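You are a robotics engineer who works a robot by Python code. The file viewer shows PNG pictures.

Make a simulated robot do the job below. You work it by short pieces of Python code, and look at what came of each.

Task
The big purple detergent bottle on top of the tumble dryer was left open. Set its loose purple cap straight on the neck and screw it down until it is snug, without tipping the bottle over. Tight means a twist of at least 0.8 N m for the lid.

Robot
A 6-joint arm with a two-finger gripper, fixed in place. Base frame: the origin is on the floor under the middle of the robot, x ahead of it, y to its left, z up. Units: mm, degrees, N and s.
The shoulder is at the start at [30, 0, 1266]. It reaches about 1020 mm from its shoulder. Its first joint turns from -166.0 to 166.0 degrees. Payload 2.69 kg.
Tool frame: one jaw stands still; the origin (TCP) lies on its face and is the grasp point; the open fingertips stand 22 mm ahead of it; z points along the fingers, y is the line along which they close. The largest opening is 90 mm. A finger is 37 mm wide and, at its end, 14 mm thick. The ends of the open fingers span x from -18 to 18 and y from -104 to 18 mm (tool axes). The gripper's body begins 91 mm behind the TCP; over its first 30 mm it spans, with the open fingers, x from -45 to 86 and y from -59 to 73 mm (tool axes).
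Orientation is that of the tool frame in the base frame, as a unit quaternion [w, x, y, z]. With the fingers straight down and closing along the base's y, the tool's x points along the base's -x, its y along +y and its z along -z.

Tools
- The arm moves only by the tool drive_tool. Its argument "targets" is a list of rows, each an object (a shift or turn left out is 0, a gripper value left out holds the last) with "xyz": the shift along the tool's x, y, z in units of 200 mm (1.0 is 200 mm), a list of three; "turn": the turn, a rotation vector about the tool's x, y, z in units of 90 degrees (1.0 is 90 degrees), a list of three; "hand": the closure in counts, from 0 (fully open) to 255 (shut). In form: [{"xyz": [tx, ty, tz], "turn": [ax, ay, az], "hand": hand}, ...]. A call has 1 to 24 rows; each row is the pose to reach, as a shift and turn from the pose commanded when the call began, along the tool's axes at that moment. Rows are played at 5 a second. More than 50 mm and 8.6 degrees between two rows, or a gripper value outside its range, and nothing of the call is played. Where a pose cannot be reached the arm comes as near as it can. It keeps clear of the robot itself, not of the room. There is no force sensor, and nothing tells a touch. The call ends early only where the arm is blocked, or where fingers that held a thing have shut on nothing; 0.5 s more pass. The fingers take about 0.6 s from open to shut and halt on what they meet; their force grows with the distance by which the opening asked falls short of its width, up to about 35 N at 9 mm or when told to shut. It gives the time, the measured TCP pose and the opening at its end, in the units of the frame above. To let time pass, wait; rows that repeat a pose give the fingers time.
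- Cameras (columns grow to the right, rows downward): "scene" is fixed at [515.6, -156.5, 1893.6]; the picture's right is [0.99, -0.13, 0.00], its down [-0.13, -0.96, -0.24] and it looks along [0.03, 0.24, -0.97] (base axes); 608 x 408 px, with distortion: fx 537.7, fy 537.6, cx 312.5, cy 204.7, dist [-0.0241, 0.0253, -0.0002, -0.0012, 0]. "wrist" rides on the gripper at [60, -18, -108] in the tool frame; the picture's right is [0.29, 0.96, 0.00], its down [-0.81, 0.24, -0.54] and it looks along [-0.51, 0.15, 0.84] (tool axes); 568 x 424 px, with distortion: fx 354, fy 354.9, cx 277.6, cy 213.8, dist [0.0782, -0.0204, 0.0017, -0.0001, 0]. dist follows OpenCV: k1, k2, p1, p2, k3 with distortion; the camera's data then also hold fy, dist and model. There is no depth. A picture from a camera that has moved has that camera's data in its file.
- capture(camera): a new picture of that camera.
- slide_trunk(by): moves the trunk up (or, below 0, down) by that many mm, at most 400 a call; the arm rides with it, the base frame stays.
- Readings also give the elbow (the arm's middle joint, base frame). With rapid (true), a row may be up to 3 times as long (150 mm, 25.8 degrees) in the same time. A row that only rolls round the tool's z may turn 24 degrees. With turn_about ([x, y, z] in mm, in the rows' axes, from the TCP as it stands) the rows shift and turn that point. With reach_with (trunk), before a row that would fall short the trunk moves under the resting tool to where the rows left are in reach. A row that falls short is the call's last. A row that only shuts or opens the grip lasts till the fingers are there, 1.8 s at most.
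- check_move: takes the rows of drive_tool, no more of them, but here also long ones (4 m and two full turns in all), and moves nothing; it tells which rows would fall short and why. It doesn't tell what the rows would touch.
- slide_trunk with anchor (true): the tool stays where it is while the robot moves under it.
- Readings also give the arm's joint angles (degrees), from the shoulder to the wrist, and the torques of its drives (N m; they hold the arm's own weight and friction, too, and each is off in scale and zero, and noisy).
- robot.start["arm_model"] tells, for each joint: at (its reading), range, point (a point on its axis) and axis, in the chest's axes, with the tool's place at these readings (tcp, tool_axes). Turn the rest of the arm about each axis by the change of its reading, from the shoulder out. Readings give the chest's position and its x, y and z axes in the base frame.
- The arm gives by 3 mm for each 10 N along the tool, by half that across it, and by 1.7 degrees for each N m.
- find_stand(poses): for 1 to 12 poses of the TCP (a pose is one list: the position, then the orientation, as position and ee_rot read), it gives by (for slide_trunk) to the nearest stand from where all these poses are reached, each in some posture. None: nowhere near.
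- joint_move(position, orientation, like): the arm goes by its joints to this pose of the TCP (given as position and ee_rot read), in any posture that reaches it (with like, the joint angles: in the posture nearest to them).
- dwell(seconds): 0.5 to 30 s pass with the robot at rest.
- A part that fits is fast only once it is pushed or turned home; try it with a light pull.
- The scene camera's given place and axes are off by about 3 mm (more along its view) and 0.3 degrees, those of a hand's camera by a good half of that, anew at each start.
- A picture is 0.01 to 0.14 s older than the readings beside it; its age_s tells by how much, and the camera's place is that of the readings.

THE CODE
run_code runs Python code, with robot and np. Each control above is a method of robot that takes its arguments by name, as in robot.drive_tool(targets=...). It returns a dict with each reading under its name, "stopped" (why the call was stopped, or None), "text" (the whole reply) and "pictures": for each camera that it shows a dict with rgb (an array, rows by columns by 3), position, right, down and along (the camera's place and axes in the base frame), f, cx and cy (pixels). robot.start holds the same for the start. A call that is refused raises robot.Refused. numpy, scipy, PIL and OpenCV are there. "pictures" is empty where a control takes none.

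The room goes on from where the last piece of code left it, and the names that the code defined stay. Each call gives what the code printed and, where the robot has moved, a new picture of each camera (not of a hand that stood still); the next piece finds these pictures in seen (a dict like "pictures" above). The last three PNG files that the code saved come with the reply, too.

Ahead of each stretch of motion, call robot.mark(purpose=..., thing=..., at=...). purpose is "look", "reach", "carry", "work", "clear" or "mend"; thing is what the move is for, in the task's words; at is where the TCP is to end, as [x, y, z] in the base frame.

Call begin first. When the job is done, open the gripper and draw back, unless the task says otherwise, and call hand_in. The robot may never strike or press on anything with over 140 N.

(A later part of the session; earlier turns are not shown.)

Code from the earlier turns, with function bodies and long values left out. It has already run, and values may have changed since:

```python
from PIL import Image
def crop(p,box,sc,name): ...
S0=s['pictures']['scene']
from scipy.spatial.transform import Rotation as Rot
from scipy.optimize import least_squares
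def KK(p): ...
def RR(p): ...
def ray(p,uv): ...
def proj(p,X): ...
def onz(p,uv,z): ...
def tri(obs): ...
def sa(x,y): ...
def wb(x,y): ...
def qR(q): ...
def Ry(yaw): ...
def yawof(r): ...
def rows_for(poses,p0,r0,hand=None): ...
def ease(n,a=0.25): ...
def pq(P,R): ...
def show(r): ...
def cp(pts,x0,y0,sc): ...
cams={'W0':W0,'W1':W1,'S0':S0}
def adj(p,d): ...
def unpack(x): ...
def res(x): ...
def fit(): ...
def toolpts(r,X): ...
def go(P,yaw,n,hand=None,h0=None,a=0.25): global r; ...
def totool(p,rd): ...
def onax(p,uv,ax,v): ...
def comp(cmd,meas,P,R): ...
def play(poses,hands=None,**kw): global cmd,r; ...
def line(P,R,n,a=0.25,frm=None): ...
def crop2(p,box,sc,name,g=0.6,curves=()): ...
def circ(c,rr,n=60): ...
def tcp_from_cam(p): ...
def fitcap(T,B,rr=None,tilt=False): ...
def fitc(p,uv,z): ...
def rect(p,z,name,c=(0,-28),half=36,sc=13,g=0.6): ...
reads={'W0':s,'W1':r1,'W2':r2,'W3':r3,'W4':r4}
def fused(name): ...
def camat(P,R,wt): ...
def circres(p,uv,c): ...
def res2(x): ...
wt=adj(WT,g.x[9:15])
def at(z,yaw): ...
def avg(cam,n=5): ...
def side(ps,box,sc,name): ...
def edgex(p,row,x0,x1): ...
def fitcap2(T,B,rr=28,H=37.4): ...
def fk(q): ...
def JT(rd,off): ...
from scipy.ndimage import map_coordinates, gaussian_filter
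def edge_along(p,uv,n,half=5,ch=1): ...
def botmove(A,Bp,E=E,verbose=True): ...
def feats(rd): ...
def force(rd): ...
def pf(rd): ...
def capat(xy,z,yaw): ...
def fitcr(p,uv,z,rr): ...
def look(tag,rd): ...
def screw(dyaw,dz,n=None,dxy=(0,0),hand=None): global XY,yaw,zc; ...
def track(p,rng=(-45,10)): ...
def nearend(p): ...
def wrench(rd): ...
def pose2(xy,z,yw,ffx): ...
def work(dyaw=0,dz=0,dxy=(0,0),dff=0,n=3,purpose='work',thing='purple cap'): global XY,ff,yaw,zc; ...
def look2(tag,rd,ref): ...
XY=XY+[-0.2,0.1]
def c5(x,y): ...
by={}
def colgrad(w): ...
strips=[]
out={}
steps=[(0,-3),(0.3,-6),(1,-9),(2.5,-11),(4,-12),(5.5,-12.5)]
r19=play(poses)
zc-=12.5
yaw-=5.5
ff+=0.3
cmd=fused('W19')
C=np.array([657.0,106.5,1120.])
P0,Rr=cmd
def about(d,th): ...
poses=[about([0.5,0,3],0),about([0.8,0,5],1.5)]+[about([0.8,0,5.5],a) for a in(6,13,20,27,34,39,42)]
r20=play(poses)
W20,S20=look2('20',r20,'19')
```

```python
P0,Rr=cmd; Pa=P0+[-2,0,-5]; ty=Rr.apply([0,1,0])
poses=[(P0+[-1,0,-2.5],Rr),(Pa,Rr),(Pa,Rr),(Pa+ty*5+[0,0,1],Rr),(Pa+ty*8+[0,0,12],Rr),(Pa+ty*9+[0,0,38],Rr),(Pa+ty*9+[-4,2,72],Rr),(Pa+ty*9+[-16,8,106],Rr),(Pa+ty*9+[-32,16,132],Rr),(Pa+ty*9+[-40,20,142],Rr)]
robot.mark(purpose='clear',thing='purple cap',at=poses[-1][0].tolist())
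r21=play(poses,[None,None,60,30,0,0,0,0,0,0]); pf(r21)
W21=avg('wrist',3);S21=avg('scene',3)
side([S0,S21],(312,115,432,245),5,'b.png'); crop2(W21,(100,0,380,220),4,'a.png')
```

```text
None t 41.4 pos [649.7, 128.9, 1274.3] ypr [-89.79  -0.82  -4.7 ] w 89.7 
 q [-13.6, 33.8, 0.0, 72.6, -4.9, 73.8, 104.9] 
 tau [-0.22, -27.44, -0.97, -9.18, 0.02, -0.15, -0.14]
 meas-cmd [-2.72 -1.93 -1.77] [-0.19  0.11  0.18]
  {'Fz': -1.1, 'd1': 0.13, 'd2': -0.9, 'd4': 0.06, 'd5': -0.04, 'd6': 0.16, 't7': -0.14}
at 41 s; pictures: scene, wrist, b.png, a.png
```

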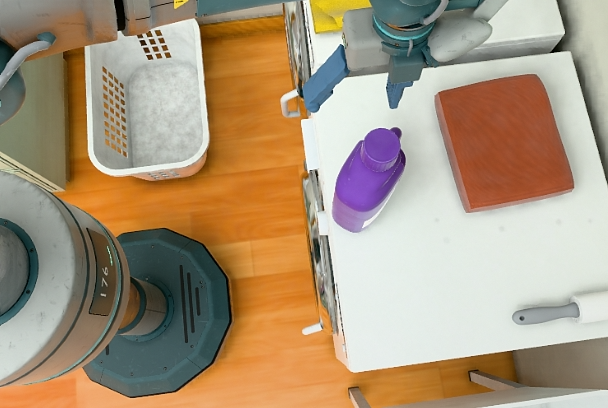

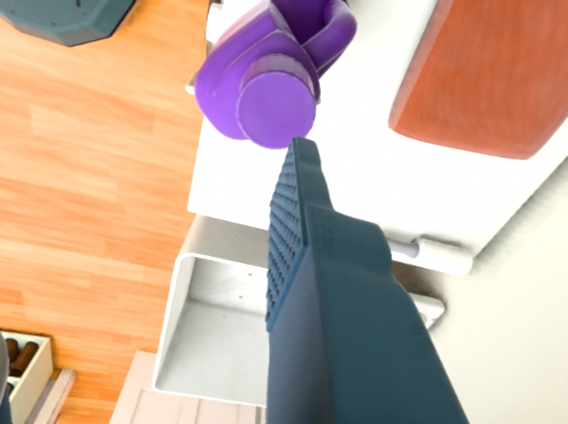

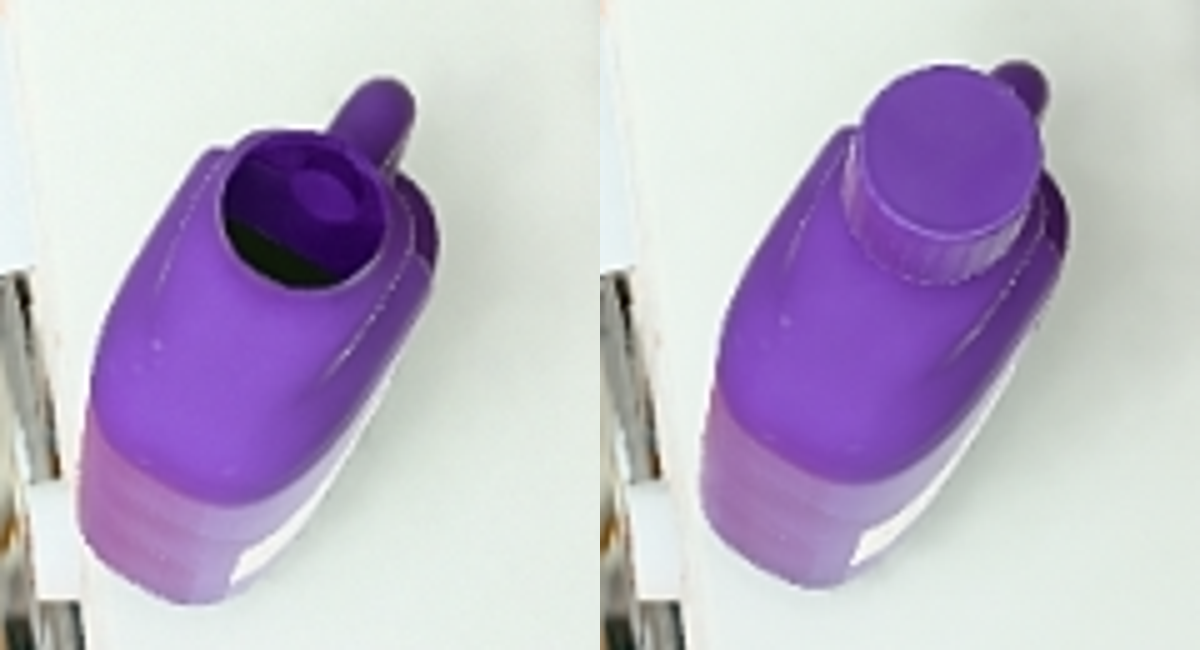

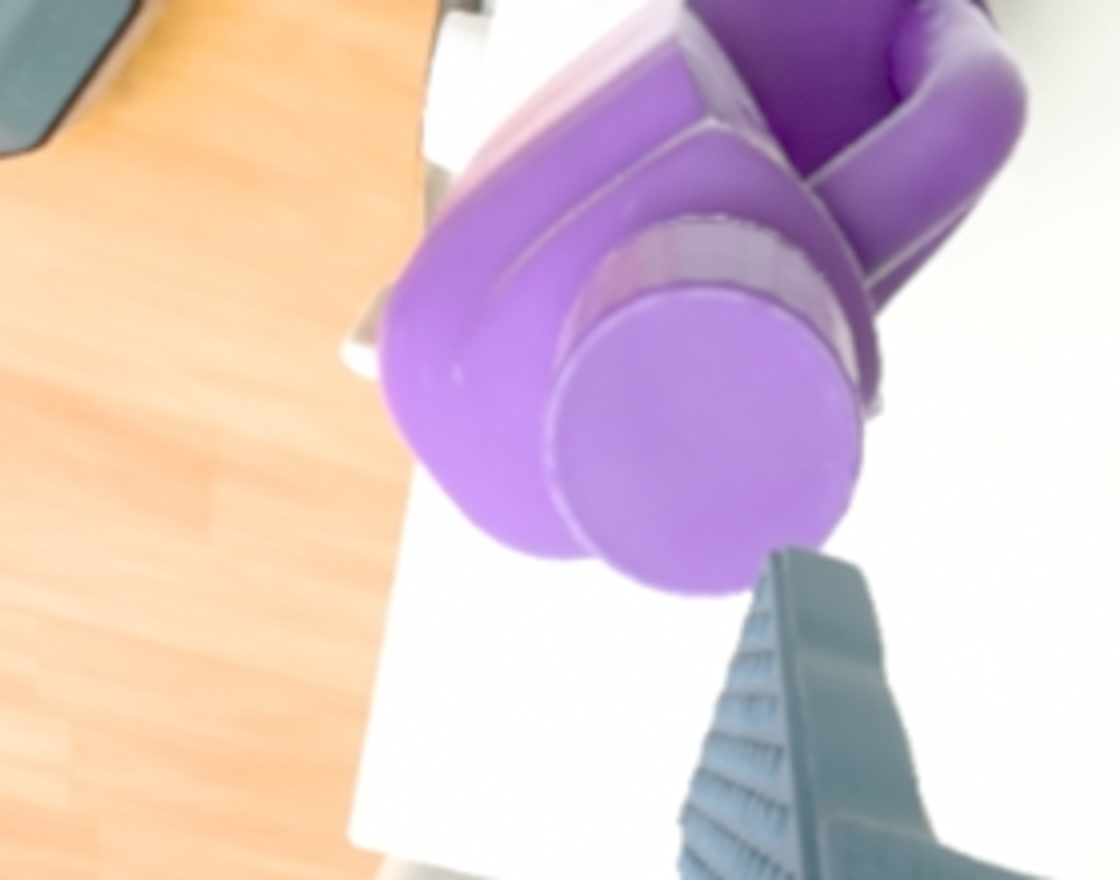

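Request:
hand_in()

```text
Handed in.
```

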